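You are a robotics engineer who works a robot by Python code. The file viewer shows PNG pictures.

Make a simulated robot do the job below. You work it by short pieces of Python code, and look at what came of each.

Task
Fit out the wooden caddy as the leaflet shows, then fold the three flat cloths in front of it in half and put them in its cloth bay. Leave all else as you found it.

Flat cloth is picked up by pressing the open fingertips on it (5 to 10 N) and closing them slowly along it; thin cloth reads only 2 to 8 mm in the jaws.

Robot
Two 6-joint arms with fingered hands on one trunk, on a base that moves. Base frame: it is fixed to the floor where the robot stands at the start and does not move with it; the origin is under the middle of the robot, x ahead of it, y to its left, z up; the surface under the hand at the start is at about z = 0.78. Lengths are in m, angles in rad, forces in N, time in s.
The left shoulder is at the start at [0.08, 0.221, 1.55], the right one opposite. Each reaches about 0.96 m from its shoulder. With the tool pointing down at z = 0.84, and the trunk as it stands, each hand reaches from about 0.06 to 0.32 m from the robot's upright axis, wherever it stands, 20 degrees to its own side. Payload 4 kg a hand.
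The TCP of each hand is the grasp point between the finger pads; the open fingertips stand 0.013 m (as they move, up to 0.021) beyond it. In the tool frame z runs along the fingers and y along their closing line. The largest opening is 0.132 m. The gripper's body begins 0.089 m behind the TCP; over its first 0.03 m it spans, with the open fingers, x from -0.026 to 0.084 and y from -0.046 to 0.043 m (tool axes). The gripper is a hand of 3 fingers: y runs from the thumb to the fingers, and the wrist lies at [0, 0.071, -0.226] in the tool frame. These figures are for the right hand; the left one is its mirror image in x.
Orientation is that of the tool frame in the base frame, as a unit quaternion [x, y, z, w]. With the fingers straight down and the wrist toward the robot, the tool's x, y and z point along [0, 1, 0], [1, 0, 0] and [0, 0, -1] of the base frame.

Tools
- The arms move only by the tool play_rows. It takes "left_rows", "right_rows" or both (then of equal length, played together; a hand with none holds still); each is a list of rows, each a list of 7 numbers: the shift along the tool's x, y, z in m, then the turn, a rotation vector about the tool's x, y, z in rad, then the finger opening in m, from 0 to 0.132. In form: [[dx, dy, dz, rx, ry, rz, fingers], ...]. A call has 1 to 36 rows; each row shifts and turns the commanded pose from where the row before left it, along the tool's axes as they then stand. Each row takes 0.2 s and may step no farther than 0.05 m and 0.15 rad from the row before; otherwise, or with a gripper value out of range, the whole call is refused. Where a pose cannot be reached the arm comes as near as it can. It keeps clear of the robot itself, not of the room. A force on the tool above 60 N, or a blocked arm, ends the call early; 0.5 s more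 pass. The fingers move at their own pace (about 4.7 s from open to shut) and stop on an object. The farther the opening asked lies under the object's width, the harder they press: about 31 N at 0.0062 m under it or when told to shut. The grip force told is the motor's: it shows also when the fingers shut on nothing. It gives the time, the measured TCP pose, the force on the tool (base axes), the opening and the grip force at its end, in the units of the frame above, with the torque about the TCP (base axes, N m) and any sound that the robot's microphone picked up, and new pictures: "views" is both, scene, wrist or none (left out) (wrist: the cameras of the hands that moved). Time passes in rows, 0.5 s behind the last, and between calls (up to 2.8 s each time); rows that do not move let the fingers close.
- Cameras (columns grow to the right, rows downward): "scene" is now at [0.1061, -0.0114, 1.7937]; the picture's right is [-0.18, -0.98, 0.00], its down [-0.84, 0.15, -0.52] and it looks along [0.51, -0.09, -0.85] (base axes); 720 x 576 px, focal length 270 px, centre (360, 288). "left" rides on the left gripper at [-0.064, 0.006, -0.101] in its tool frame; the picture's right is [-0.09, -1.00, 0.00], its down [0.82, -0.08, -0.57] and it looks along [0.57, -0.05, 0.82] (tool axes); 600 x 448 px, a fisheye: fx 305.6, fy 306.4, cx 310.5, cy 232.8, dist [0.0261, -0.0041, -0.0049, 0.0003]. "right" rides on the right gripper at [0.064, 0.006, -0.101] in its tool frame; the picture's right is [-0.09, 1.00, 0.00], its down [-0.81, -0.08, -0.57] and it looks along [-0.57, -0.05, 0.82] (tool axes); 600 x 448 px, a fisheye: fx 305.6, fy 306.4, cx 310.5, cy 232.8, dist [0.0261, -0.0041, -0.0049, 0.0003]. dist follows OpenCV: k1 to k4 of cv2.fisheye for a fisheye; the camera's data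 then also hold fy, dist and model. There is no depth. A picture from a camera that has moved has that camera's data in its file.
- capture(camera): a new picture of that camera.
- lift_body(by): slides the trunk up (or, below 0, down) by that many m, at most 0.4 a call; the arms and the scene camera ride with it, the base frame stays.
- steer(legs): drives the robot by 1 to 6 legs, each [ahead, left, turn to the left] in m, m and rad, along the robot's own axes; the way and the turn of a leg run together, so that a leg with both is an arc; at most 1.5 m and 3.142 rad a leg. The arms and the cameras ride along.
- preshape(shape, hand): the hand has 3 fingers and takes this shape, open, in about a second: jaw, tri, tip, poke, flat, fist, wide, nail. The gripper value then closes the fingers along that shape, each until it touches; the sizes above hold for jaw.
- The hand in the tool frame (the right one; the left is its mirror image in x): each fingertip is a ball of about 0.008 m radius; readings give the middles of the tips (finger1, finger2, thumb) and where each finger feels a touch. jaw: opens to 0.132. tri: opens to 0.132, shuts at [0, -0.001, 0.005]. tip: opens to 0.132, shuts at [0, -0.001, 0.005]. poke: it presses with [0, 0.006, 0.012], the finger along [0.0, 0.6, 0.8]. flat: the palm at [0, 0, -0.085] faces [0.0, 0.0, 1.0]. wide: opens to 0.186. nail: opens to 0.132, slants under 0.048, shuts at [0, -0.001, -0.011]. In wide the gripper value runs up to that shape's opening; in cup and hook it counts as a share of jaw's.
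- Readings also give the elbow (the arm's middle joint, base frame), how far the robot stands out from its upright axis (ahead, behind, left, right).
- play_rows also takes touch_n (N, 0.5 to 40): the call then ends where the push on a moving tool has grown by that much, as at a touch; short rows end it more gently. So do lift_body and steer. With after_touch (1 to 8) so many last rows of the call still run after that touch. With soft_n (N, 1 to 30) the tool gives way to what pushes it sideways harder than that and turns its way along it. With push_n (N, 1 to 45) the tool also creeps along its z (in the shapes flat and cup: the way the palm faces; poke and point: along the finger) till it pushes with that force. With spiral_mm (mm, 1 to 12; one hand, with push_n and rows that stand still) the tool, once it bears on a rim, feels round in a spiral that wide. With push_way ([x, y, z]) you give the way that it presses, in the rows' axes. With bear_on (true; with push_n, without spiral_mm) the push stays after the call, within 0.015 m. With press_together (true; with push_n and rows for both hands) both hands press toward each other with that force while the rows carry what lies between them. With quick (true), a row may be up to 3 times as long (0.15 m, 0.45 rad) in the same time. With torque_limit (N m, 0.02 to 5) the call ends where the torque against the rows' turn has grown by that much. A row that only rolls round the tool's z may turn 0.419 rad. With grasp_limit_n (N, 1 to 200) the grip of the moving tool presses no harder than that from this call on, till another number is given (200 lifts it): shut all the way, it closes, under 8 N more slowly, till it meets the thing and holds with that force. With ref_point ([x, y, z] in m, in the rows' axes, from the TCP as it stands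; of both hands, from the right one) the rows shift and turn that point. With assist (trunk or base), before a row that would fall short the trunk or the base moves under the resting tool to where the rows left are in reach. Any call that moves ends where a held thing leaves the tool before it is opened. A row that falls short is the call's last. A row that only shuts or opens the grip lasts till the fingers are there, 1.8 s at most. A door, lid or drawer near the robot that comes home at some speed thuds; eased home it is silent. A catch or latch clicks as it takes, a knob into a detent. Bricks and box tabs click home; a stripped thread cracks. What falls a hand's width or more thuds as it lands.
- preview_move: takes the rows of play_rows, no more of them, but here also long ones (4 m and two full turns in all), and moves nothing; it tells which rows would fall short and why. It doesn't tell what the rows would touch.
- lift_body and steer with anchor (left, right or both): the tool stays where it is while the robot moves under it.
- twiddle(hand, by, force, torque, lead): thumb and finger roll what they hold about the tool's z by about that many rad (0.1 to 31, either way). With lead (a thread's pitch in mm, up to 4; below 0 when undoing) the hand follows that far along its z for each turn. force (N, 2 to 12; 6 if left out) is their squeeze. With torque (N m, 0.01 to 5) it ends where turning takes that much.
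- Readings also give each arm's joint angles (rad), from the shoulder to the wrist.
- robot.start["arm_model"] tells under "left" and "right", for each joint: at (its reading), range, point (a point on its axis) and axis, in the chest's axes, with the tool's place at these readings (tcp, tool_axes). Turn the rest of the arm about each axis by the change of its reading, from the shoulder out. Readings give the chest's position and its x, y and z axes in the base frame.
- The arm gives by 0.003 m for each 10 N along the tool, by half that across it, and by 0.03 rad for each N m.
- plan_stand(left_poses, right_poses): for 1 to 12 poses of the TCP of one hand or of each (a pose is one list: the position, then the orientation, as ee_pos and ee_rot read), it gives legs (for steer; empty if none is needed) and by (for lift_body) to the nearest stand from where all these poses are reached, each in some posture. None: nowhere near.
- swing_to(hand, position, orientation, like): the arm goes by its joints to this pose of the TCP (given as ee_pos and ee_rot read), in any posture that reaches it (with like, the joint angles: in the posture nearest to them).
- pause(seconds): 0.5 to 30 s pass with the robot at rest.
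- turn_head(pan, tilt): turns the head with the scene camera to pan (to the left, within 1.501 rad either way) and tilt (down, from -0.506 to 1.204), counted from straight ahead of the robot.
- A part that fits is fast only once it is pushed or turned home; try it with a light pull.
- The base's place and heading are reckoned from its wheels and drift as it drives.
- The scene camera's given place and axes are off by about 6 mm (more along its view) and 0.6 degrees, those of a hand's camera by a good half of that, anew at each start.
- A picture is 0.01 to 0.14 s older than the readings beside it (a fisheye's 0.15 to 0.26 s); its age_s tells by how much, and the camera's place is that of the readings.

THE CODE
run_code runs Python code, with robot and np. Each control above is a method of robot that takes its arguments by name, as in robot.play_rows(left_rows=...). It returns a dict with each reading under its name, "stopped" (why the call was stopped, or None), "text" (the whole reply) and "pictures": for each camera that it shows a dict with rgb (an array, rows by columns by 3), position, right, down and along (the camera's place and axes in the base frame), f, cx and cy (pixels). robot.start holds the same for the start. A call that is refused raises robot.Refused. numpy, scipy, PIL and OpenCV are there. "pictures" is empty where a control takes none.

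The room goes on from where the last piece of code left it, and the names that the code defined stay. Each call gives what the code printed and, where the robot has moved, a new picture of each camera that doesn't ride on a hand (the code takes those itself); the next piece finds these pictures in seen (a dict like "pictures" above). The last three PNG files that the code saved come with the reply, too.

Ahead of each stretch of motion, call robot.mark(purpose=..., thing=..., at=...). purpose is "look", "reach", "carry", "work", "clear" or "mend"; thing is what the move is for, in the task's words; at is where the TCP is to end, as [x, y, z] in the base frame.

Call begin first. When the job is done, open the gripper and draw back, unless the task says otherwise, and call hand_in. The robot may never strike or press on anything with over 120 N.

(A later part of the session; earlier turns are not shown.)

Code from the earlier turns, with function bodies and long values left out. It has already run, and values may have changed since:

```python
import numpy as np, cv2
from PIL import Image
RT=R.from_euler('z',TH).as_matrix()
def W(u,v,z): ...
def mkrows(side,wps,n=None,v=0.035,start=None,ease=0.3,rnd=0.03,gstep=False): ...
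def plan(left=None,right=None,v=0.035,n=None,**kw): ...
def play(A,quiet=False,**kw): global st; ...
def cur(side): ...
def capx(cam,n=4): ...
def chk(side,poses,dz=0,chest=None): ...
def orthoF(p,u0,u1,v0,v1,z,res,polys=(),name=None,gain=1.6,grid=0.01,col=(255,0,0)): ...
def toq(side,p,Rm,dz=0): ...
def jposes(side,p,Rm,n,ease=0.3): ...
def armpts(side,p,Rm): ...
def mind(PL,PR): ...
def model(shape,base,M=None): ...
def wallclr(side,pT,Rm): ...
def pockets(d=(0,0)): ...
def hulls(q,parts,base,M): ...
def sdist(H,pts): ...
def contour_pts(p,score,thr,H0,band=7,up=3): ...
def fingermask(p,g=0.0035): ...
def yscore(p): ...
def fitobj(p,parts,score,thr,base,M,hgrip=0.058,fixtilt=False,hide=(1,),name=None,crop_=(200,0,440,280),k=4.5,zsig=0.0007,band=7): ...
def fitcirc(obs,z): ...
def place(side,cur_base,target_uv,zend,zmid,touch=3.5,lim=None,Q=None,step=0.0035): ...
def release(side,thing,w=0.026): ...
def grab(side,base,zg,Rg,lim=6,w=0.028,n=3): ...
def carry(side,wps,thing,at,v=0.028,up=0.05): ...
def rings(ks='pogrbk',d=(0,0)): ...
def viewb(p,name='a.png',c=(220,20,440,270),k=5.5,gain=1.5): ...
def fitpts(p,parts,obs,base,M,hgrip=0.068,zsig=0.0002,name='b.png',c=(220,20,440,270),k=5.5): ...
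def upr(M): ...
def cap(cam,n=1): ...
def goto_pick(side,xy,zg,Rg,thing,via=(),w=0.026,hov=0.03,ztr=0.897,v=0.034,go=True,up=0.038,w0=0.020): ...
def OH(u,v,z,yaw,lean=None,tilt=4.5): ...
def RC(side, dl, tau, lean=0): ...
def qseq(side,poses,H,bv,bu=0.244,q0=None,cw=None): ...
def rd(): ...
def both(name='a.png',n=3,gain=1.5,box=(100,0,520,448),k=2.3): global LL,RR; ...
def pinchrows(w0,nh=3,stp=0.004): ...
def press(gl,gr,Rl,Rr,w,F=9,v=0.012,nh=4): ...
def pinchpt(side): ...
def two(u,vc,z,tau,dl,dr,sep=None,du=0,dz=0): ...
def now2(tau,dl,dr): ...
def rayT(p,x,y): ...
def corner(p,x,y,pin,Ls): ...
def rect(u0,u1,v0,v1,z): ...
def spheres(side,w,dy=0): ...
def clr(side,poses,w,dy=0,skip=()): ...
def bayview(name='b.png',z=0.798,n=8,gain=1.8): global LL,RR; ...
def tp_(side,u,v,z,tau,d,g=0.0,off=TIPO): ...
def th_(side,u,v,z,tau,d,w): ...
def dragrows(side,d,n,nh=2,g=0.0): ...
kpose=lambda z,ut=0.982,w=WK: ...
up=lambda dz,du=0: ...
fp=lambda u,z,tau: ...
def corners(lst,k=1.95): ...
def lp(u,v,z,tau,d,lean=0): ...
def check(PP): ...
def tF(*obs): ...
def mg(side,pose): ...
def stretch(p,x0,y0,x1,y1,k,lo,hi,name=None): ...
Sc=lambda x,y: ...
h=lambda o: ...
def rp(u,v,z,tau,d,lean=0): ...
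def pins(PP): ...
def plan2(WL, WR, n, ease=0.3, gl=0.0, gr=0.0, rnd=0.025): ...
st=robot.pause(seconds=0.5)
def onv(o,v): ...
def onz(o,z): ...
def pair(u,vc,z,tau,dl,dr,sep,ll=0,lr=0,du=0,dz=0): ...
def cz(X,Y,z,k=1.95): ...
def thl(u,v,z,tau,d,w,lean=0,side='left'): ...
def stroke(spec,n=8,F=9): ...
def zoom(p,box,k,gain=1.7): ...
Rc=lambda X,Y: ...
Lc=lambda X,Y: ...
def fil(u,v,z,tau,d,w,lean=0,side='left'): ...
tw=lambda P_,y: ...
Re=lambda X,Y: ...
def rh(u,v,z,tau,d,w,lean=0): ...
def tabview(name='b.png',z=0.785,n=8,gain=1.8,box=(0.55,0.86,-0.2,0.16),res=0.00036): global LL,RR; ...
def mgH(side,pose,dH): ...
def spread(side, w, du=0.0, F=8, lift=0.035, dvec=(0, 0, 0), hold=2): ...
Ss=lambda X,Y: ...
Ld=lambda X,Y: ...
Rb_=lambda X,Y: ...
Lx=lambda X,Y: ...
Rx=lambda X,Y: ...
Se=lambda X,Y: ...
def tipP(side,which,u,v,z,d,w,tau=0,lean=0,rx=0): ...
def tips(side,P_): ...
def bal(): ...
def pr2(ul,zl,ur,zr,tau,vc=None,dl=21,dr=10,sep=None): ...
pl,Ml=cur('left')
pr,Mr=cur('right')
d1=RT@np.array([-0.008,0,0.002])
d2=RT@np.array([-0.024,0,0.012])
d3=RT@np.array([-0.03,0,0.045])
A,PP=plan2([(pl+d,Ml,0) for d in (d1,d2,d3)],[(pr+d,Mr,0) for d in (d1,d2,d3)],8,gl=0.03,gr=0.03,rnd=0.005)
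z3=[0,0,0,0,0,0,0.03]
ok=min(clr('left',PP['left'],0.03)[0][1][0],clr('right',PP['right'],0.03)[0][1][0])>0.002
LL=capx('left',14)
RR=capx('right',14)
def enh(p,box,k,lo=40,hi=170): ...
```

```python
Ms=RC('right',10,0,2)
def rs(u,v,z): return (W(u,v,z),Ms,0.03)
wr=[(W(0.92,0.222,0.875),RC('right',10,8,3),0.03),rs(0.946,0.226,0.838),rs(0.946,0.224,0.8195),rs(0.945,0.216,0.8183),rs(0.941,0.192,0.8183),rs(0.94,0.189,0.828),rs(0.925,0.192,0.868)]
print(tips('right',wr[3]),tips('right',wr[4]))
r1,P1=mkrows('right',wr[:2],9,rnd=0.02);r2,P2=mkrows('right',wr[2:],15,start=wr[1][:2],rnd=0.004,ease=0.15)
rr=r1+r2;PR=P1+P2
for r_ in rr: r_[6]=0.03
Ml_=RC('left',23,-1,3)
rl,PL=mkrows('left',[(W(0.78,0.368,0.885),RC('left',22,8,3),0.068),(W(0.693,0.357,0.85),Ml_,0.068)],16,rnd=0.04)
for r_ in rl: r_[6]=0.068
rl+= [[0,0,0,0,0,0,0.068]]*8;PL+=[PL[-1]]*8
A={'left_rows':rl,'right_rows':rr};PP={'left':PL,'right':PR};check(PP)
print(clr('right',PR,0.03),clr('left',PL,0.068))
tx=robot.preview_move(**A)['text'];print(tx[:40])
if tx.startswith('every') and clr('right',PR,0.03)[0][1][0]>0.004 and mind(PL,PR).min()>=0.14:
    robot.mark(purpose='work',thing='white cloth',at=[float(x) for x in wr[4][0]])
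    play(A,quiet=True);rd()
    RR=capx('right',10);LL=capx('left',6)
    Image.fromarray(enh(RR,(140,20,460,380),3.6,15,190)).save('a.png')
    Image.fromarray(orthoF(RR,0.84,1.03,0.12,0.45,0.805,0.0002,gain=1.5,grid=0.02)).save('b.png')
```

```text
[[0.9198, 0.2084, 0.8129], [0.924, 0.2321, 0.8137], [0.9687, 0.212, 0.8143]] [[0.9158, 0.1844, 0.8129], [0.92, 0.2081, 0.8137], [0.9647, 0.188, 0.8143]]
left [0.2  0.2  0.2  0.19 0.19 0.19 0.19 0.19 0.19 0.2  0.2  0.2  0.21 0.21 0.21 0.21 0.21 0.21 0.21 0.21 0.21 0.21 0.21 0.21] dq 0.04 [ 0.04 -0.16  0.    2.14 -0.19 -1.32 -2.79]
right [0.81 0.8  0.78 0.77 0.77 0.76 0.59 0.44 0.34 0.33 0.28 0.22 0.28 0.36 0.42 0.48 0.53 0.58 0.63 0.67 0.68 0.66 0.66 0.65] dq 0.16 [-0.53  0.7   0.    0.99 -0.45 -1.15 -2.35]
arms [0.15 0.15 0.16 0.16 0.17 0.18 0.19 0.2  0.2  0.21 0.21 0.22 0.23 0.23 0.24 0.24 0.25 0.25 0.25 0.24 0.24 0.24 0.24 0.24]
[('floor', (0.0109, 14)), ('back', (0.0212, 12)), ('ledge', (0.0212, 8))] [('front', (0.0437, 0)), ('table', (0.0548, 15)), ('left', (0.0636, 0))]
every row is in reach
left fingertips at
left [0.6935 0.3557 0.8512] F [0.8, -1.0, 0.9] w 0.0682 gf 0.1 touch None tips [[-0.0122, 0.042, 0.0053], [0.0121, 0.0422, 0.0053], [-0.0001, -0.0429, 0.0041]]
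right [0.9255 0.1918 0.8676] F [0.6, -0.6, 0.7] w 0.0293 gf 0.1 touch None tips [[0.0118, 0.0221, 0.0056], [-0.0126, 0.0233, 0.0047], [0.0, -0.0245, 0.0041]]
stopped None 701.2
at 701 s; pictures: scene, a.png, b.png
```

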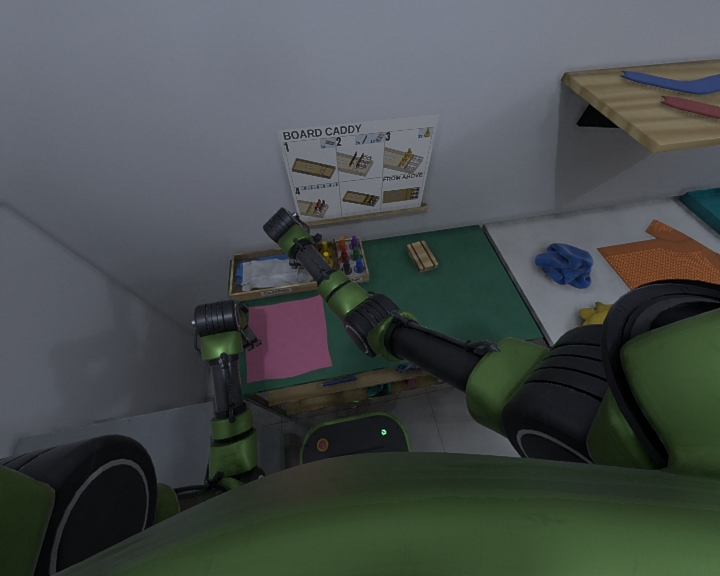

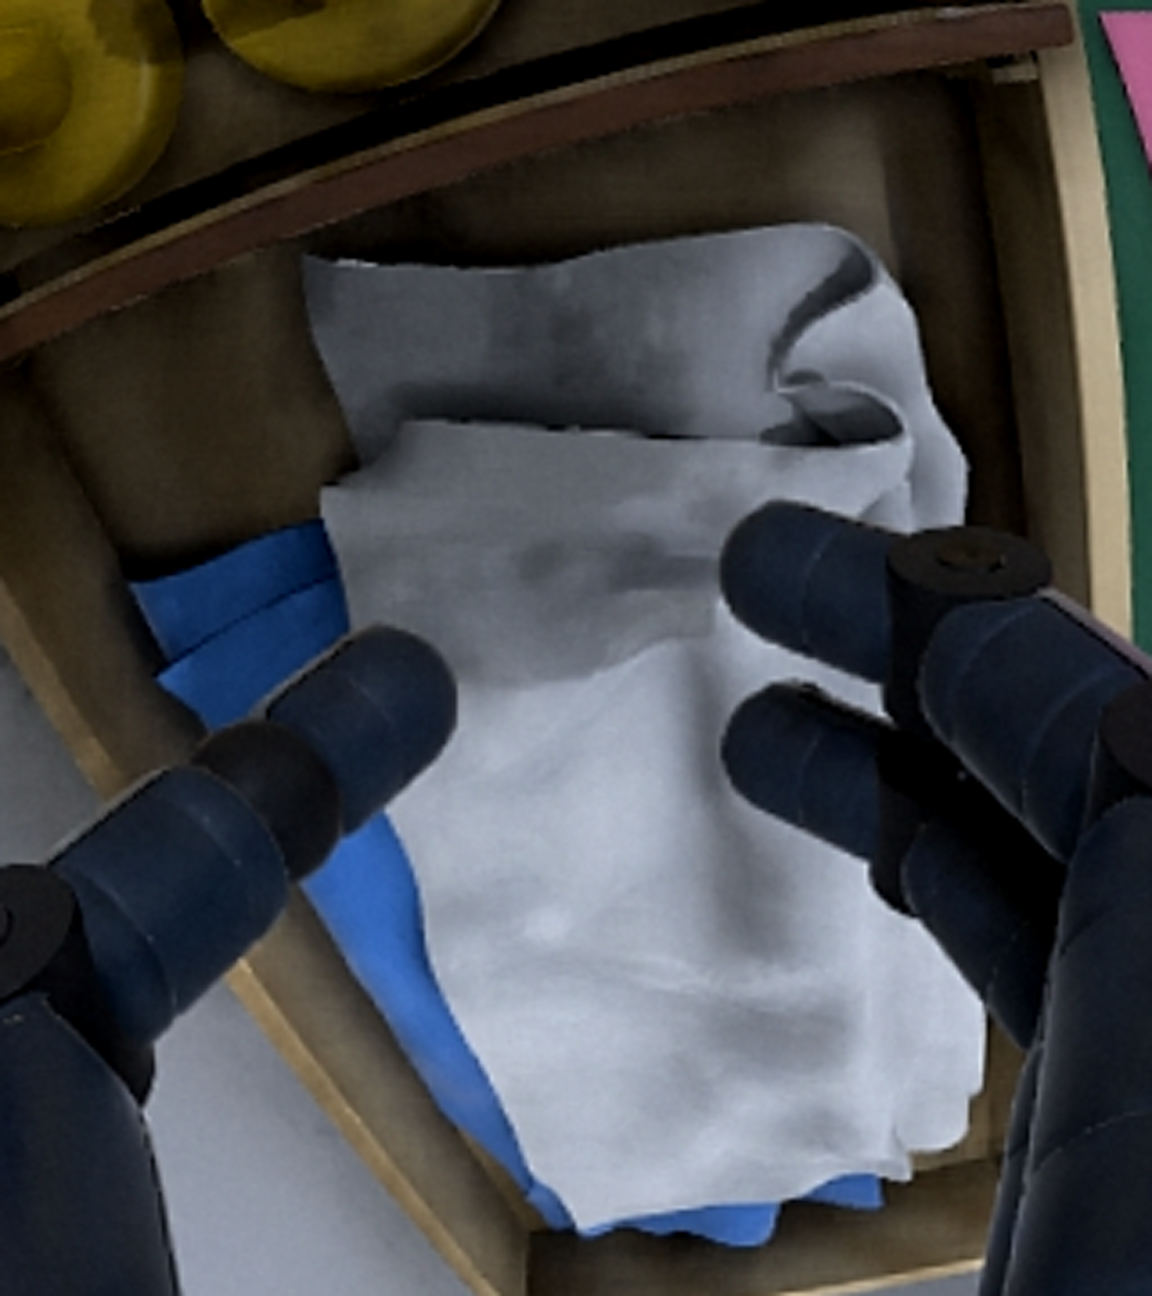

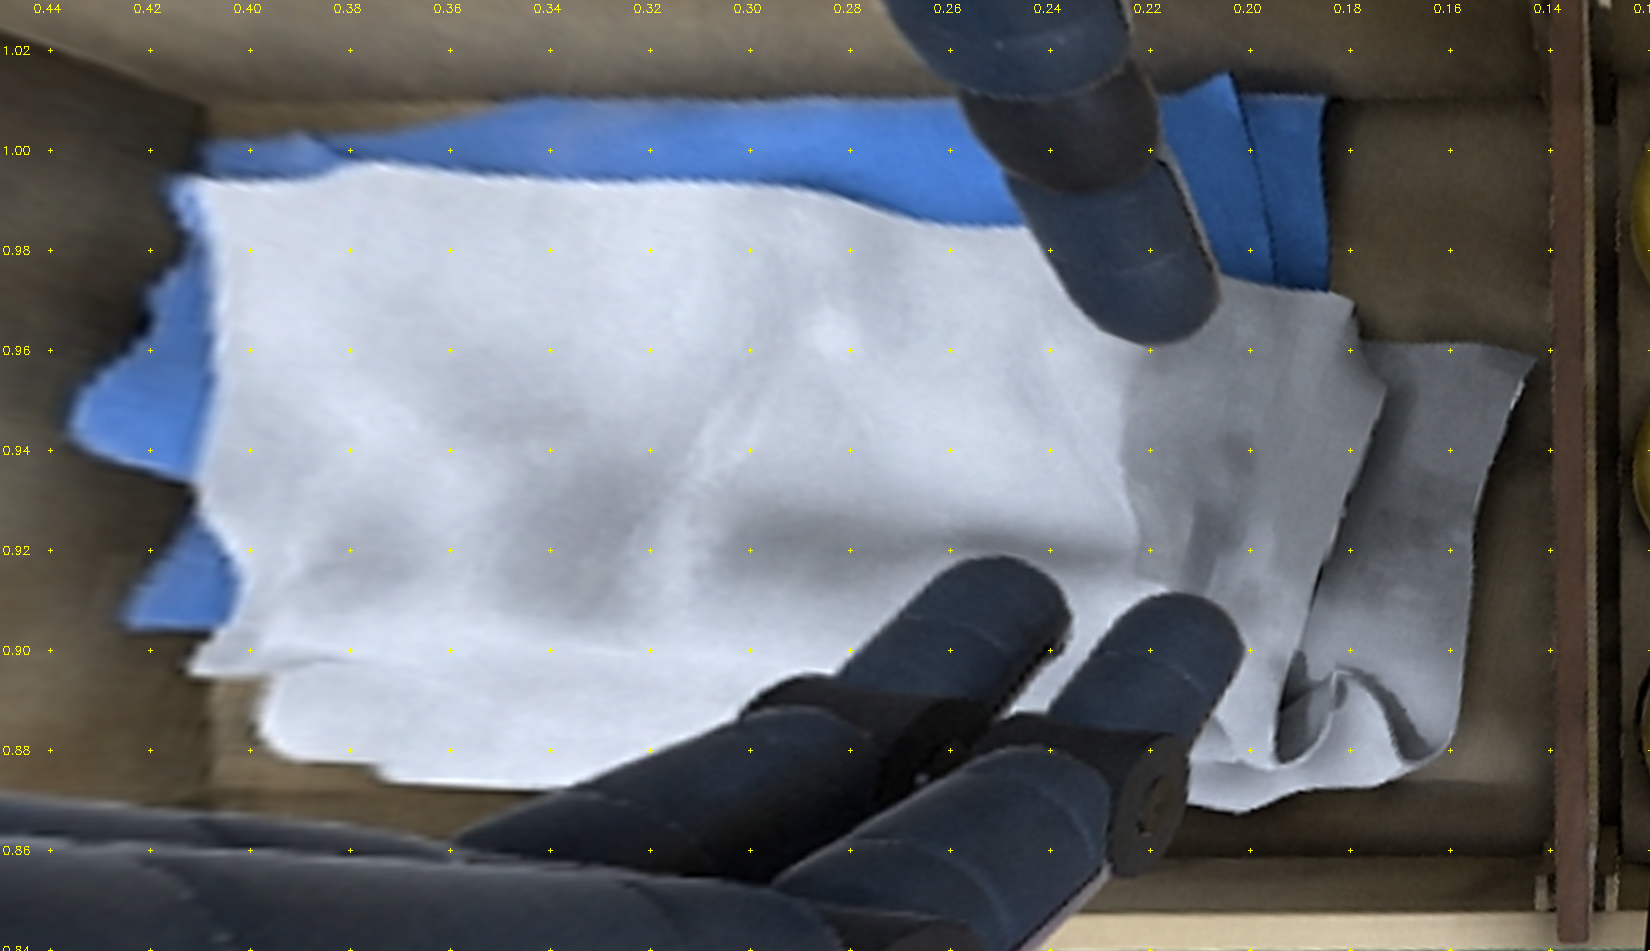

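```python
Ms=RC('right',10,-1,2)
wr=[rs(0.945,0.228,0.842),rs(0.947,0.233,0.8195),rs(0.947,0.224,0.8178),rs(0.945,0.192,0.8178),rs(0.944,0.188,0.828),rs(0.92,0.19,0.872)]
print(tips('right',wr[2]),tips('right',wr[3]))
rr,PR=mkrows('right',wr,21,rnd=0.005,ease=0.15)
for r_ in rr: r_[6]=0.03
A={'right_rows':rr};check({'right':PR});print(clr('right',PR,0.03))
tx=robot.preview_move(**A)['text'];print(tx[:40])
if tx.startswith('every') and clr('right',PR,0.03)[0][1][0]>0.004:
    robot.mark(purpose='work',thing='white cloth',at=[float(x) for x in wr[3][0]])
    play(A,quiet=True);rd()
    RR=capx('right',10)
    Image.fromarray(enh(RR,(140,20,460,380),3.6,15,190)).save('a.png')
    Image.fromarray(orthoF(RR,0.84,1.03,0.12,0.45,0.805,0.0002,gain=1.5,grid=0.02)).save('b.png')
```

```text
[[0.9217, 0.2164, 0.8128], [0.9259, 0.2401, 0.8136], [0.9706, 0.22, 0.8134]] [[0.9197, 0.1844, 0.8128], [0.9239, 0.2081, 0.8136], [0.9686, 0.188, 0.8134]]
right [ 0.66  0.67  0.67  0.58  0.49  0.37  0.25 -1.   -1.   -1.    0.24  0.34  0.41  0.48  0.55  0.62  0.67  0.66  0.65  0.64  0.64] dq nan [-0.52  0.7   0.    1.02 -0.44 -1.18 -2.37]
[('floor', (0.0104, 11)), ('back', (0.0186, 9)), ('ledge', (0.0187, 10))]
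every row is in reach
right fingertips a
left [0.6935 0.3557 0.8512] F [0.5, -1.0, 0.9] w 0.0682 gf 0.0 touch None tips [[-0.0122, 0.042, 0.0053], [0.0121, 0.0422, 0.0053], [-0.0001, -0.0429, 0.0041]]
right [0.9203 0.1906 0.8733] F [0.4, -0.8, 0.6] w 0.0293 gf 0.0 touch None tips [[0.0118, 0.0221, 0.0056], [-0.0126, 0.0233, 0.0047], [0.0, -0.0245, 0.0041]]
stopped None 706.0
at 706 s; pictures: scene, a.png, b.png
```

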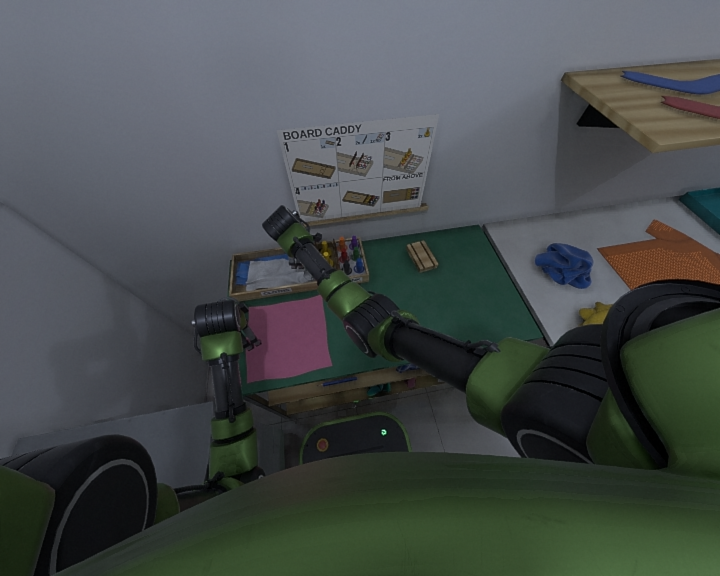

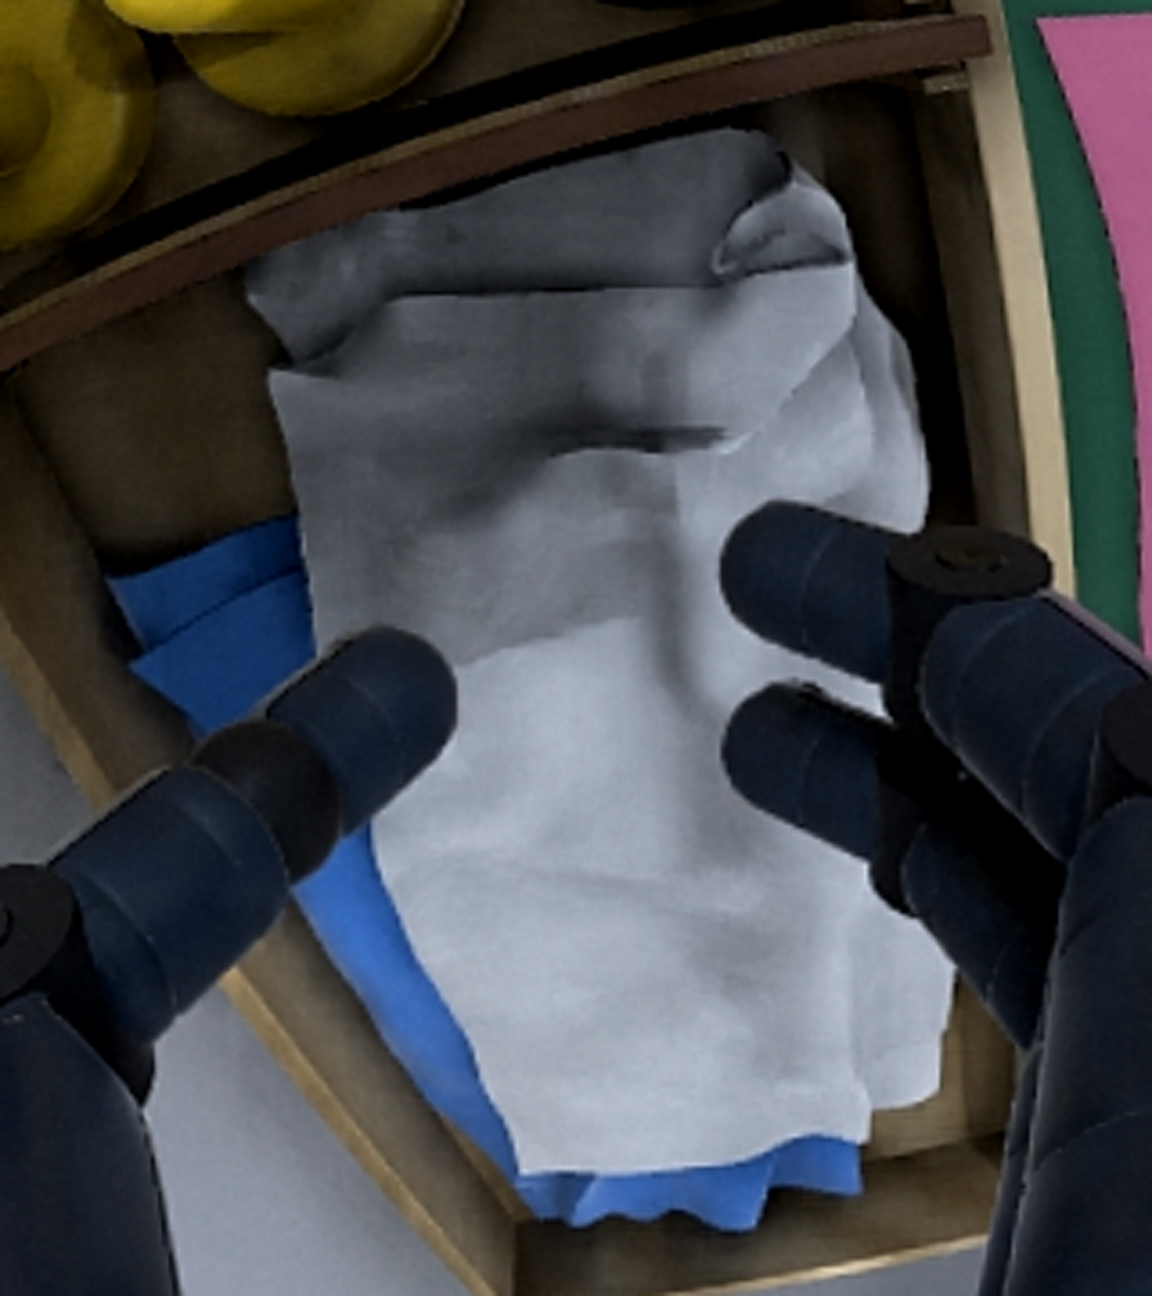

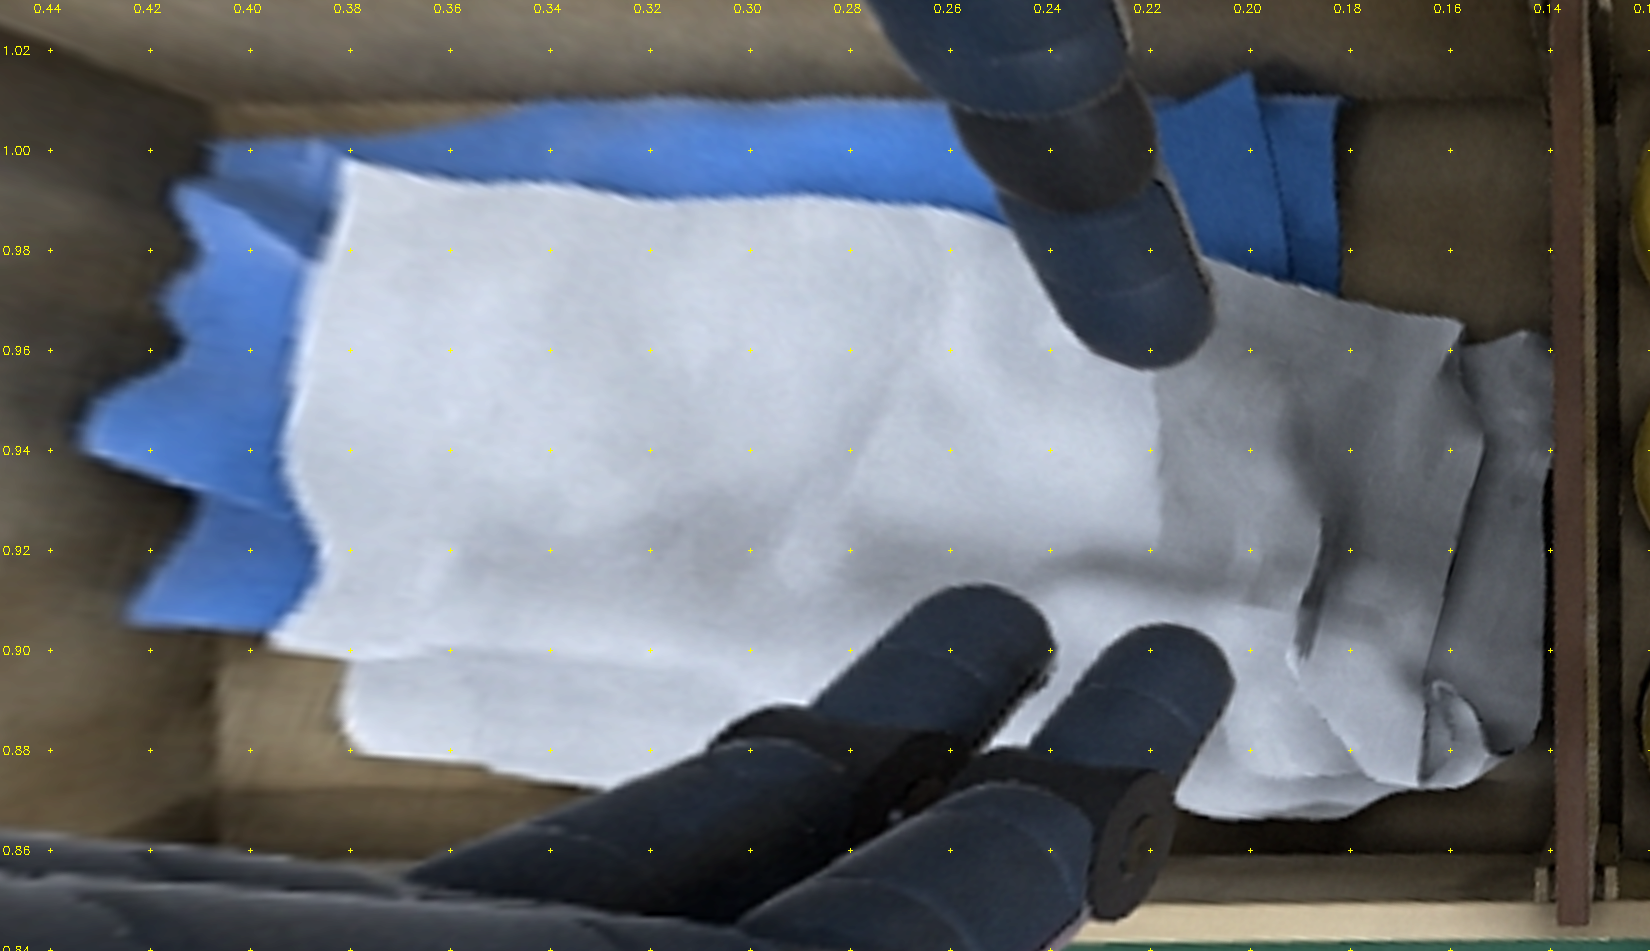

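```python
for d in (12,14,16,18):
    print(d,[ (chk('left',[(W(0.693,0.355,z_),RC('left',d,t_,3))])[0][0]) for z_,t_ in ((0.85,-1),(0.795,-1),(0.9,8),(0.95,16))])
Ml_=RC('left',15,-1,3);Mr_=RC('right',4,-1,3)
wr=[(W(0.84,0.175,0.885),RC('right',8,2,3),0.064),(W(0.697,0.16,0.848),Mr_,0.064)]
wl=[(W(0.6925,0.356,0.842),Ml_,0.064)]
A,PP=plan(left=wl,right=wr,n=12,rnd=0.04)
for s_ in A:
    for r_ in A[s_]: r_[6]=0.064
check(PP);print(clr('right',PP['right'],0.064))
tx=robot.preview_move(**A)['text'];print(tx[:100])
```

```text
12 [np.float64(-0.0), np.float64(0.0), np.float64(-0.01), np.float64(-0.01)]
14 [np.float64(0.04), np.float64(0.05), np.float64(0.04), np.float64(0.04)]
16 [np.float64(0.08), np.float64(0.1), np.float64(0.08), np.float64(0.08)]
18 [np.float64(0.12), np.float64(0.14), np.float64(0.12), np.float64(0.12)]
left rows 12 min margin 0.06 at 10 end 0.06 [ 0.07 -0.17  0.    2.13 -0.08 -1.28 -2.95]
right rows 12 min margin 0.58 at 4 end 0.58 [-0.72  0.1   0.    1.85 -0.44 -1.42 -2.38]
left [0.21 0.2  0.19 0.17 0.15 0.14 0.12 0.1  0.09 0.07 0.06 0.06] dq 0.02 [ 0.07 -0.17  0.    2.13 -0.08 -1.28 -2.95]
right [0.63 0.62 0.6  0.59 0.58 0.58 0.58 0.59 0.6  0.59 0.59 0.58] dq 0.13 [-0.72  0.1   0.    1.85 -0.44 -1.42 -2.38]
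arms [0.24 0.24 0.23 0.22 0.21 0.21 0.2  0.2  0.19 0.19 0.2  0.2 ]
[('ledge', (0.0228, 0)), ('div', (0.0296, 5)), ('leaf', (0.0348, 0))]
every row is in reach
left fingertips at the last pose, as now bent (base frame): [[0.614, 0.416, 0.
at 706 s; pictures: scene
```

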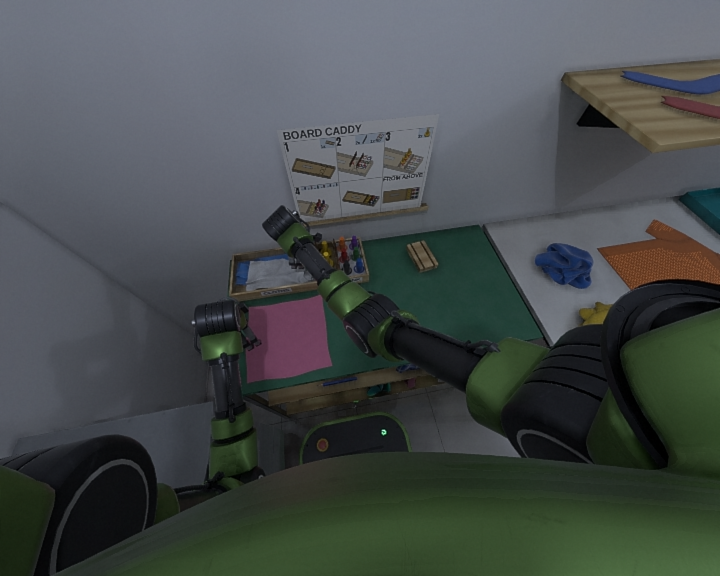

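```python
Ml_=RC('left',16,-1,3)
wl=[(W(0.6925,0.356,0.842),Ml_,0.064)]
A,PP=plan(left=wl,right=wr,n=12,rnd=0.04)
for s_ in A:
    for r_ in A[s_]: r_[6]=0.064
robot.mark(purpose='reach',thing='pink cloth',at=[float(x) for x in wr[-1][0]])
play(A,quiet=True);rd()
tabview('b.png',0.784,box=(0.54,0.86,0.09,0.43),res=0.00036,gain=1.4)
p=capx('scene',8);Image.fromarray(orthoF(p,0.82,1.05,-0.06,0.46,0.805,0.0003,gain=2.2,grid=0.02)).save('c.png')
```

```text
left rows 12 min margin 0.08 at 10 end 0.08 [ 0.07 -0.17  0.    2.13 -0.1  -1.28 -2.93]
right rows 12 min margin 0.58 at 4 end 0.58 [-0.72  0.1   0.    1.85 -0.44 -1.42 -2.38]
left [0.6924 0.3557 0.8417] F [1.3, -1.2, 1.1] w 0.0636 gf 0.0 touch None tips [[-0.0114, 0.0401, 0.0041], [0.012, 0.04, 0.0047], [-0.0001, -0.0409, 0.0045]]
right [0.6972 0.1596 0.849 ] F [0.5, -0.5, 1.2] w 0.0636 gf 0.1 touch None tips [[0.0123, 0.0394, 0.0066], [-0.0118, 0.0386, 0.0053], [-0.0006, -0.0407, 0.005]]
stopped None 709.1
at 709 s; pictures: scene, b.png, c.png
```

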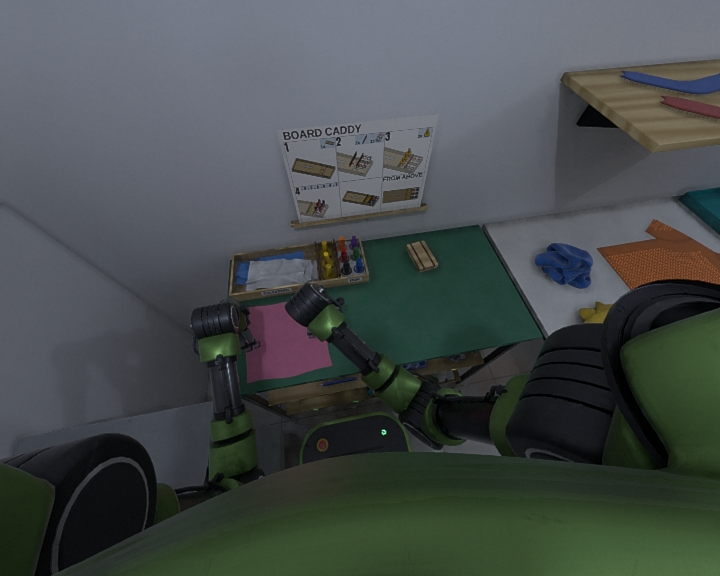

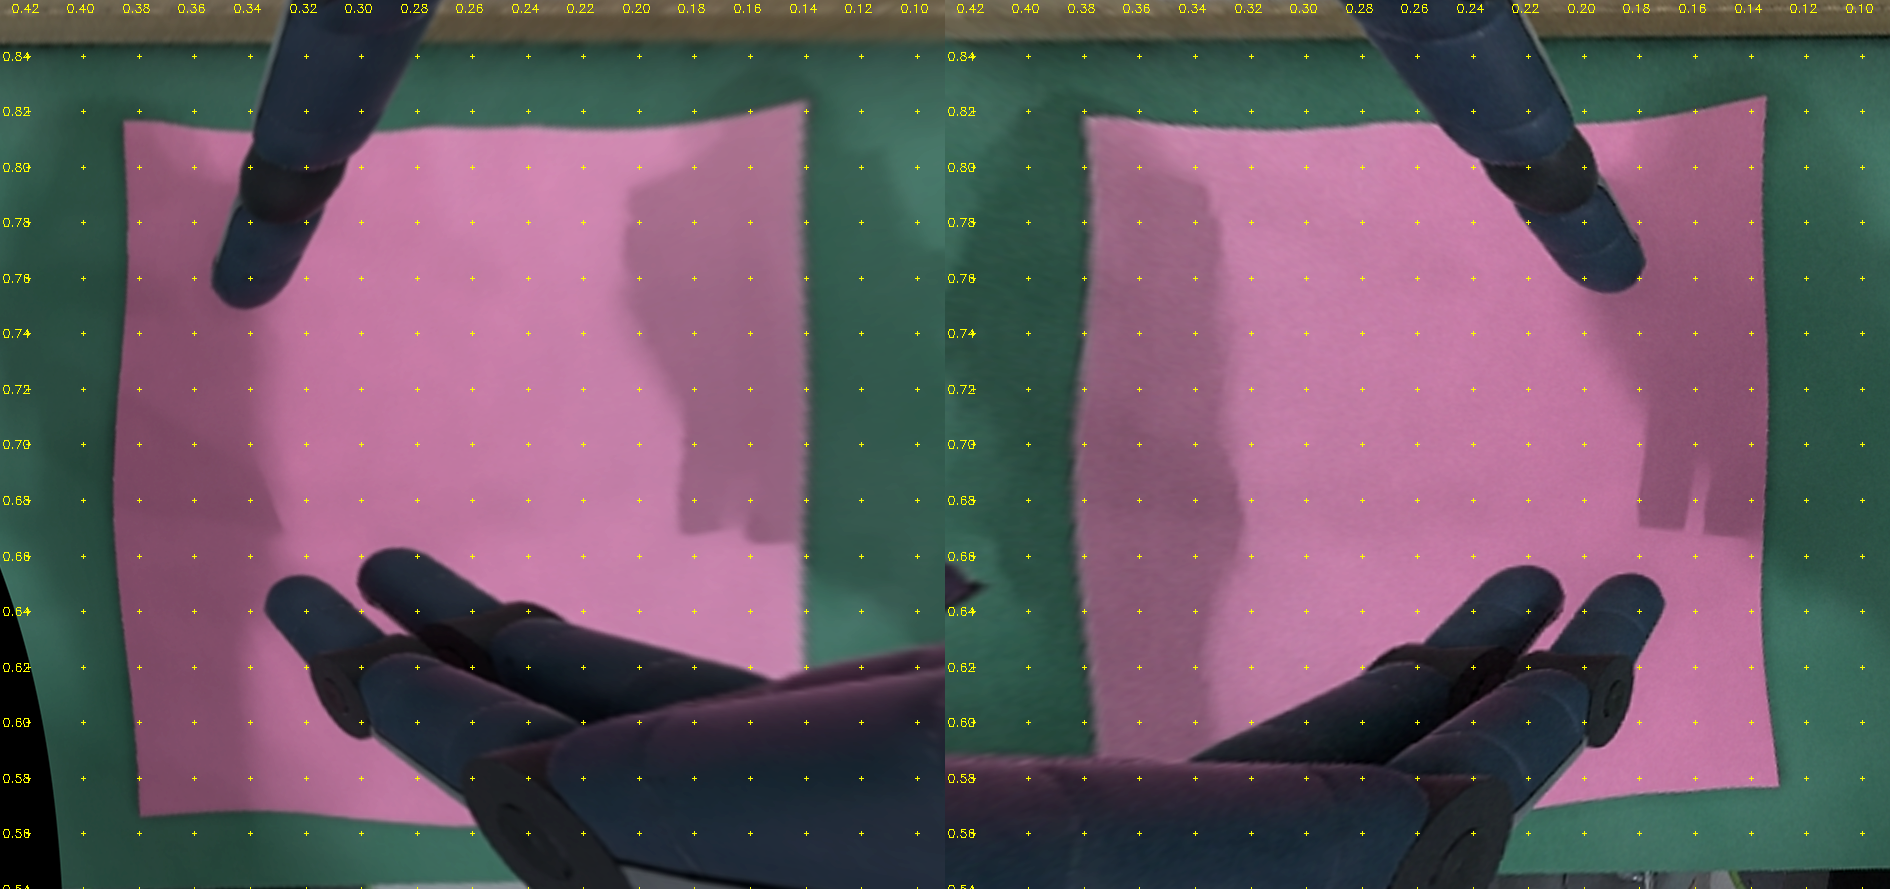

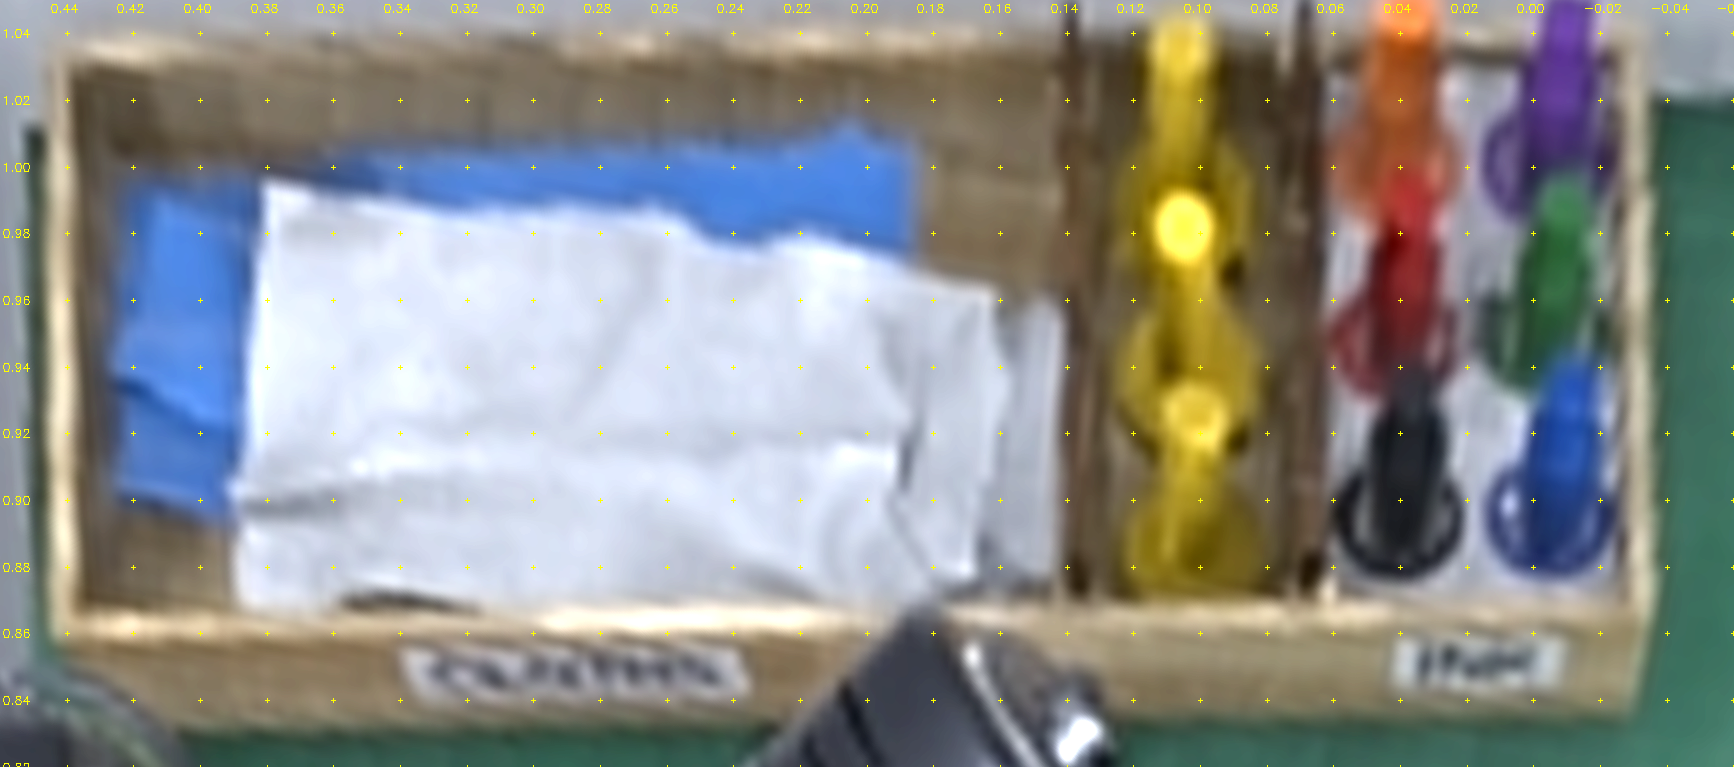

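```python
t0={s_:np.array(st[s_+'_torque']) for s_ in ('left','right')};f0={s_:np.array(st[s_+'_force']) for s_ in ('left','right')}
gl=W(0.6915,0.356,0.7975);gr=W(0.698,0.164,0.7975)
print(tips('left',(gl,Ml_,0.064)),tips('right',(gr,Mr_,0.064)))
robot.mark(purpose='reach',thing='pink cloth',at=[float(x) for x in gr])
press(gl,gr,Ml_,Mr_,0.064,F=9,v=0.02);bal()
both('a.png',n=4,gain=1.5,box=(0,0,600,448),k=1.6)
```

```text
[[0.6492, 0.3561, 0.7926], [0.6559, 0.3331, 0.7938], [0.7309, 0.3671, 0.7928]] [[0.6567, 0.1551, 0.7926], [0.6584, 0.179, 0.7938], [0.7388, 0.1613, 0.7928]]
left rows 4 min margin 0.08 at 0 end 0.09 [ 0.07 -0.2   0.    2.02 -0.1  -1.14 -2.91]
right rows 4 min margin 0.61 at 0 end 0.69 [-0.72  0.09  0.    1.72 -0.46 -1.29 -2.32]
left [0.6909 0.3556 0.7959] F [-0.8, 0.7, 9.3] w 0.0638 gf 0.0 touch None tips [[-0.0114, 0.0401, 0.0041], [0.012, 0.04, 0.0047], [-0.0001, -0.0409, 0.0045]]
right [0.6971 0.1635 0.7951] F [0.3, -2.6, 8.8] w 0.0638 gf 0.1 touch None tips [[0.0123, 0.0394, 0.0066], [-0.0118, 0.0386, 0.0053], [-0.0006, -0.0407, 0.005]]
stopped None 711.3
left F [-1.9  2.1  8.2] Tq [ 0.022 -0.323  0.04 ] centre of load du,dv 0.0425 -0.0006
right F [-0.4 -2.1  7.6] Tq [-0.029 -0.098 -0.04 ] centre of load du,dv 0.0135 -0.0002
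at 711 s; pictures: scene, a.png
```

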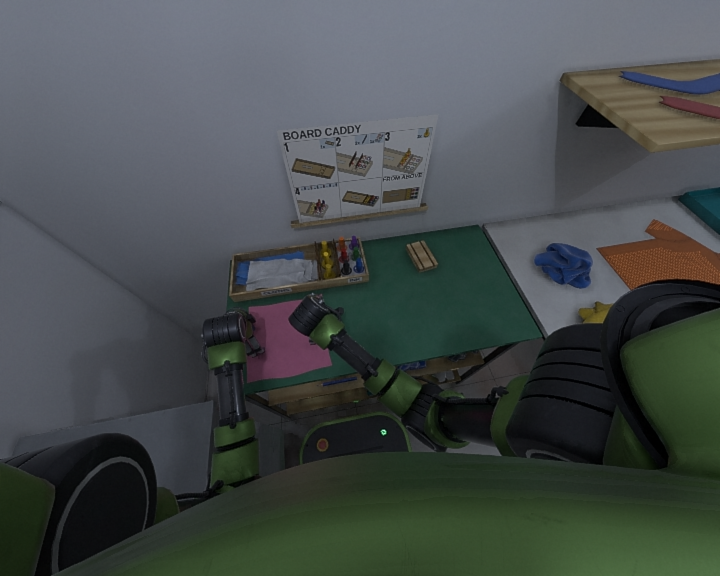

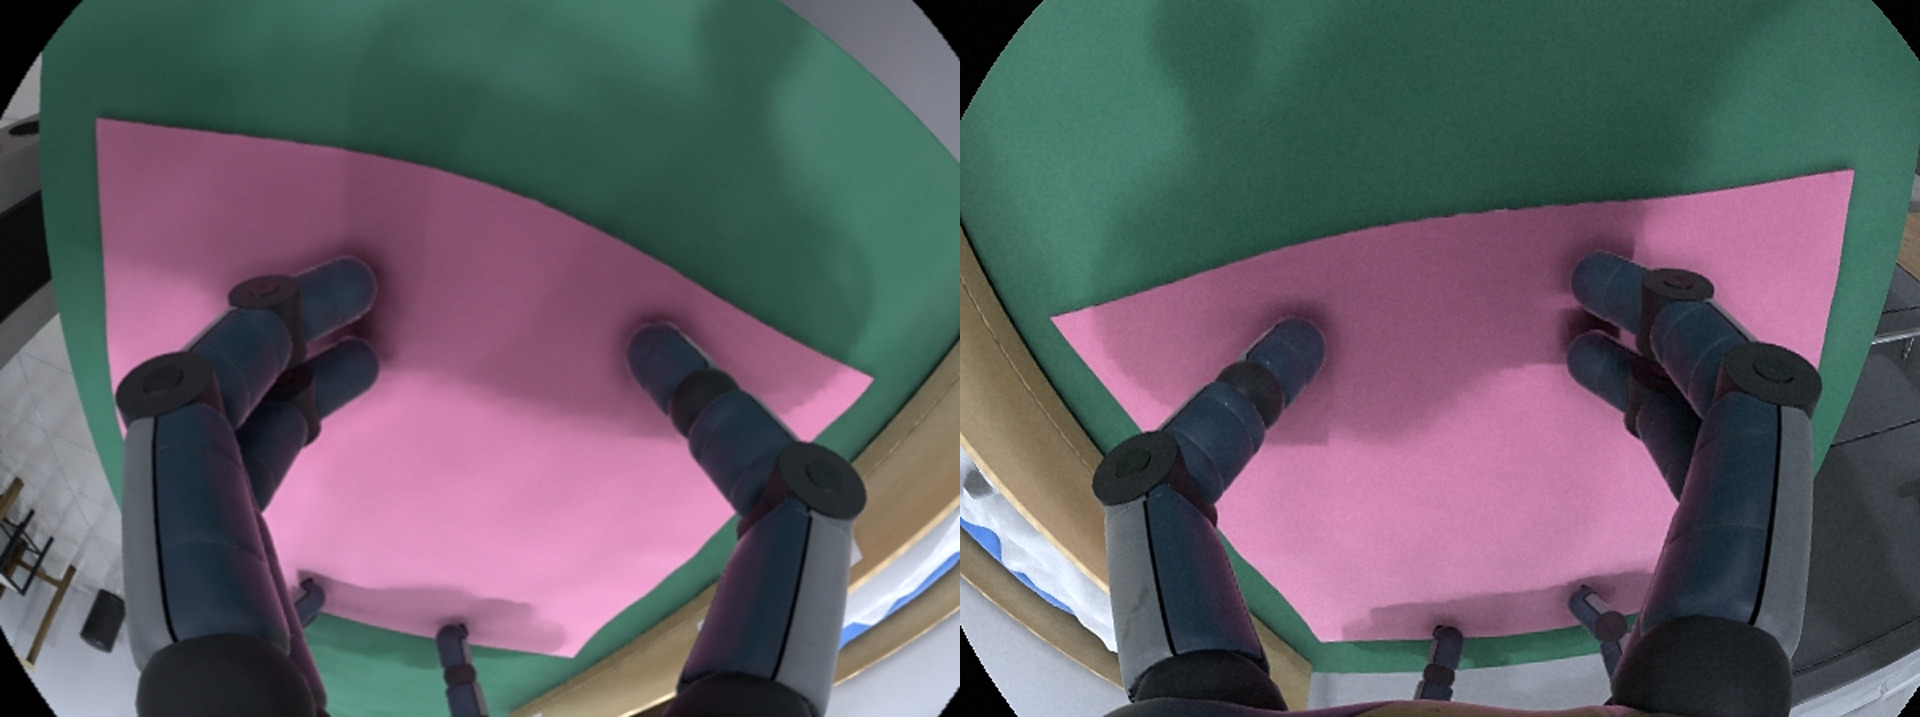

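```python
pl,Ml=cur('left')
rv=Ml.T@(RT@np.array([0,-np.radians(1.0),0]))
r1=[0,0,0]+[float(x) for x in rv]+[0.064];z7=[0,0,0,0,0,0,0.064]
play({'left_rows':[r1,z7,z7,z7],'right_rows':[z7]*4},quiet=True,push_n=9);rd();bal()
```

```text
left [0.691  0.3558 0.7961] F [-1.2, 0.9, 9.3] w 0.0636 gf 0.0 touch None tips [[-0.0114, 0.0401, 0.0041], [0.012, 0.04, 0.0047], [0.0001, -0.0415, 0.0046]]
right [0.6973 0.1636 0.795 ] F [0.3, -2.9, 8.4] w 0.0638 gf 0.1 touch None tips [[0.0128, 0.0404, 0.0049], [-0.0118, 0.0386, 0.0053], [-0.0006, -0.0407, 0.005]]
stopped None 712.5
left F [-2.3  2.3  8.2] Tq [-0.034 -0.158  0.   ] centre of load du,dv 0.0229 -0.0078
right F [-0.4 -2.4  7.2] Tq [-0.005 -0.17  -0.05 ] centre of load du,dv 0.0244 0.0036
at 713 s; pictures: scene
```

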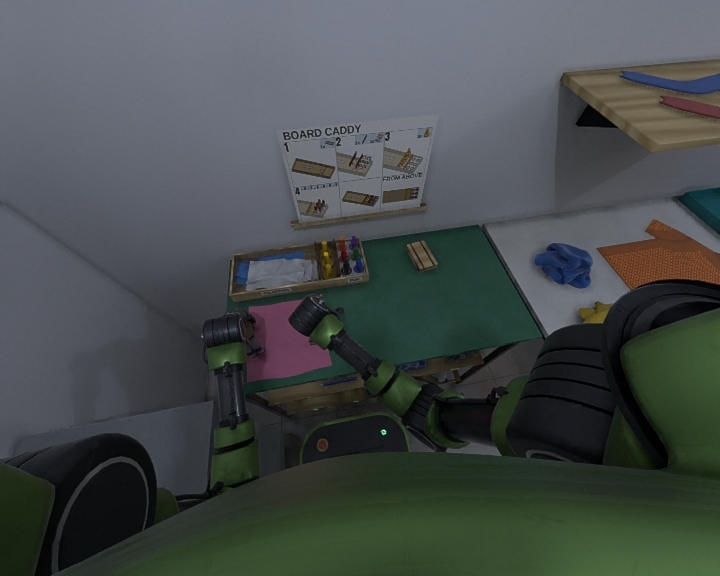

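```python
A={}
for s_ in ('left','right'):
    M=cur(s_)[1];rv=M.T@(RT@np.array([0,-np.radians(0.7),0]))
    A[s_+'_rows']=[[0,0,0]+[float(x) for x in rv]+[0.064],z7,z7]
robot.mark(purpose='work',thing='pink cloth',at=[float(x) for x in gr])
play(A,quiet=True,push_n=9);bal()
def du_(s_):
    F=(np.array(st[s_+'_force'])-f0[s_])@RT;Tq=(np.array(st[s_+'_torque'])-t0[s_])@RT;return (-Tq[1]-0.013*F[0])/F[2]
if max(abs(du_('left')),abs(du_('right')))<0.021:
    z0=[0,0,0,0,0,0,0.0]
    play({'left_rows':[z0]*3,'right_rows':[z0]*3},quiet=True);rd()
    both('a.png',n=4,gain=1.5,box=(0,0,600,448),k=1.6)
    tabview('b.png',0.784,box=(0.54,0.86,0.09,0.43),res=0.00036,gain=1.4)
```

```text
left F [-1.8  2.   7.9] Tq [-0.078  0.137 -0.06 ] centre of load du,dv -0.0144 -0.0131
right F [-0.8 -1.8  8.5] Tq [-0.074  0.187  0.01 ] centre of load du,dv -0.0209 -0.0059
left [0.6918 0.356  0.7967] F [-0.3, -1.3, 3.4] w 0.0011 gf 31.4 touch None tips [[-0.0121, 0.0193, 0.0018], [0.0118, 0.0089, 0.0056], [-0.0003, 0.0019, 0.0016]]
right [0.6979 0.1631 0.7958] F [-2.6, -1.4, 6.8] w 0.0 gf 0.1 touch None tips [[0.0119, 0.0145, 0.006], [-0.0119, 0.0004, 0.0049], [-0.0004, -0.0121, 0.0041]]
stopped stopped in row 1 (right hand): the held thing left the tool; the commanded pose is now the measured one 717.5
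at 718 s; pictures: scene, a.png, b.png
```

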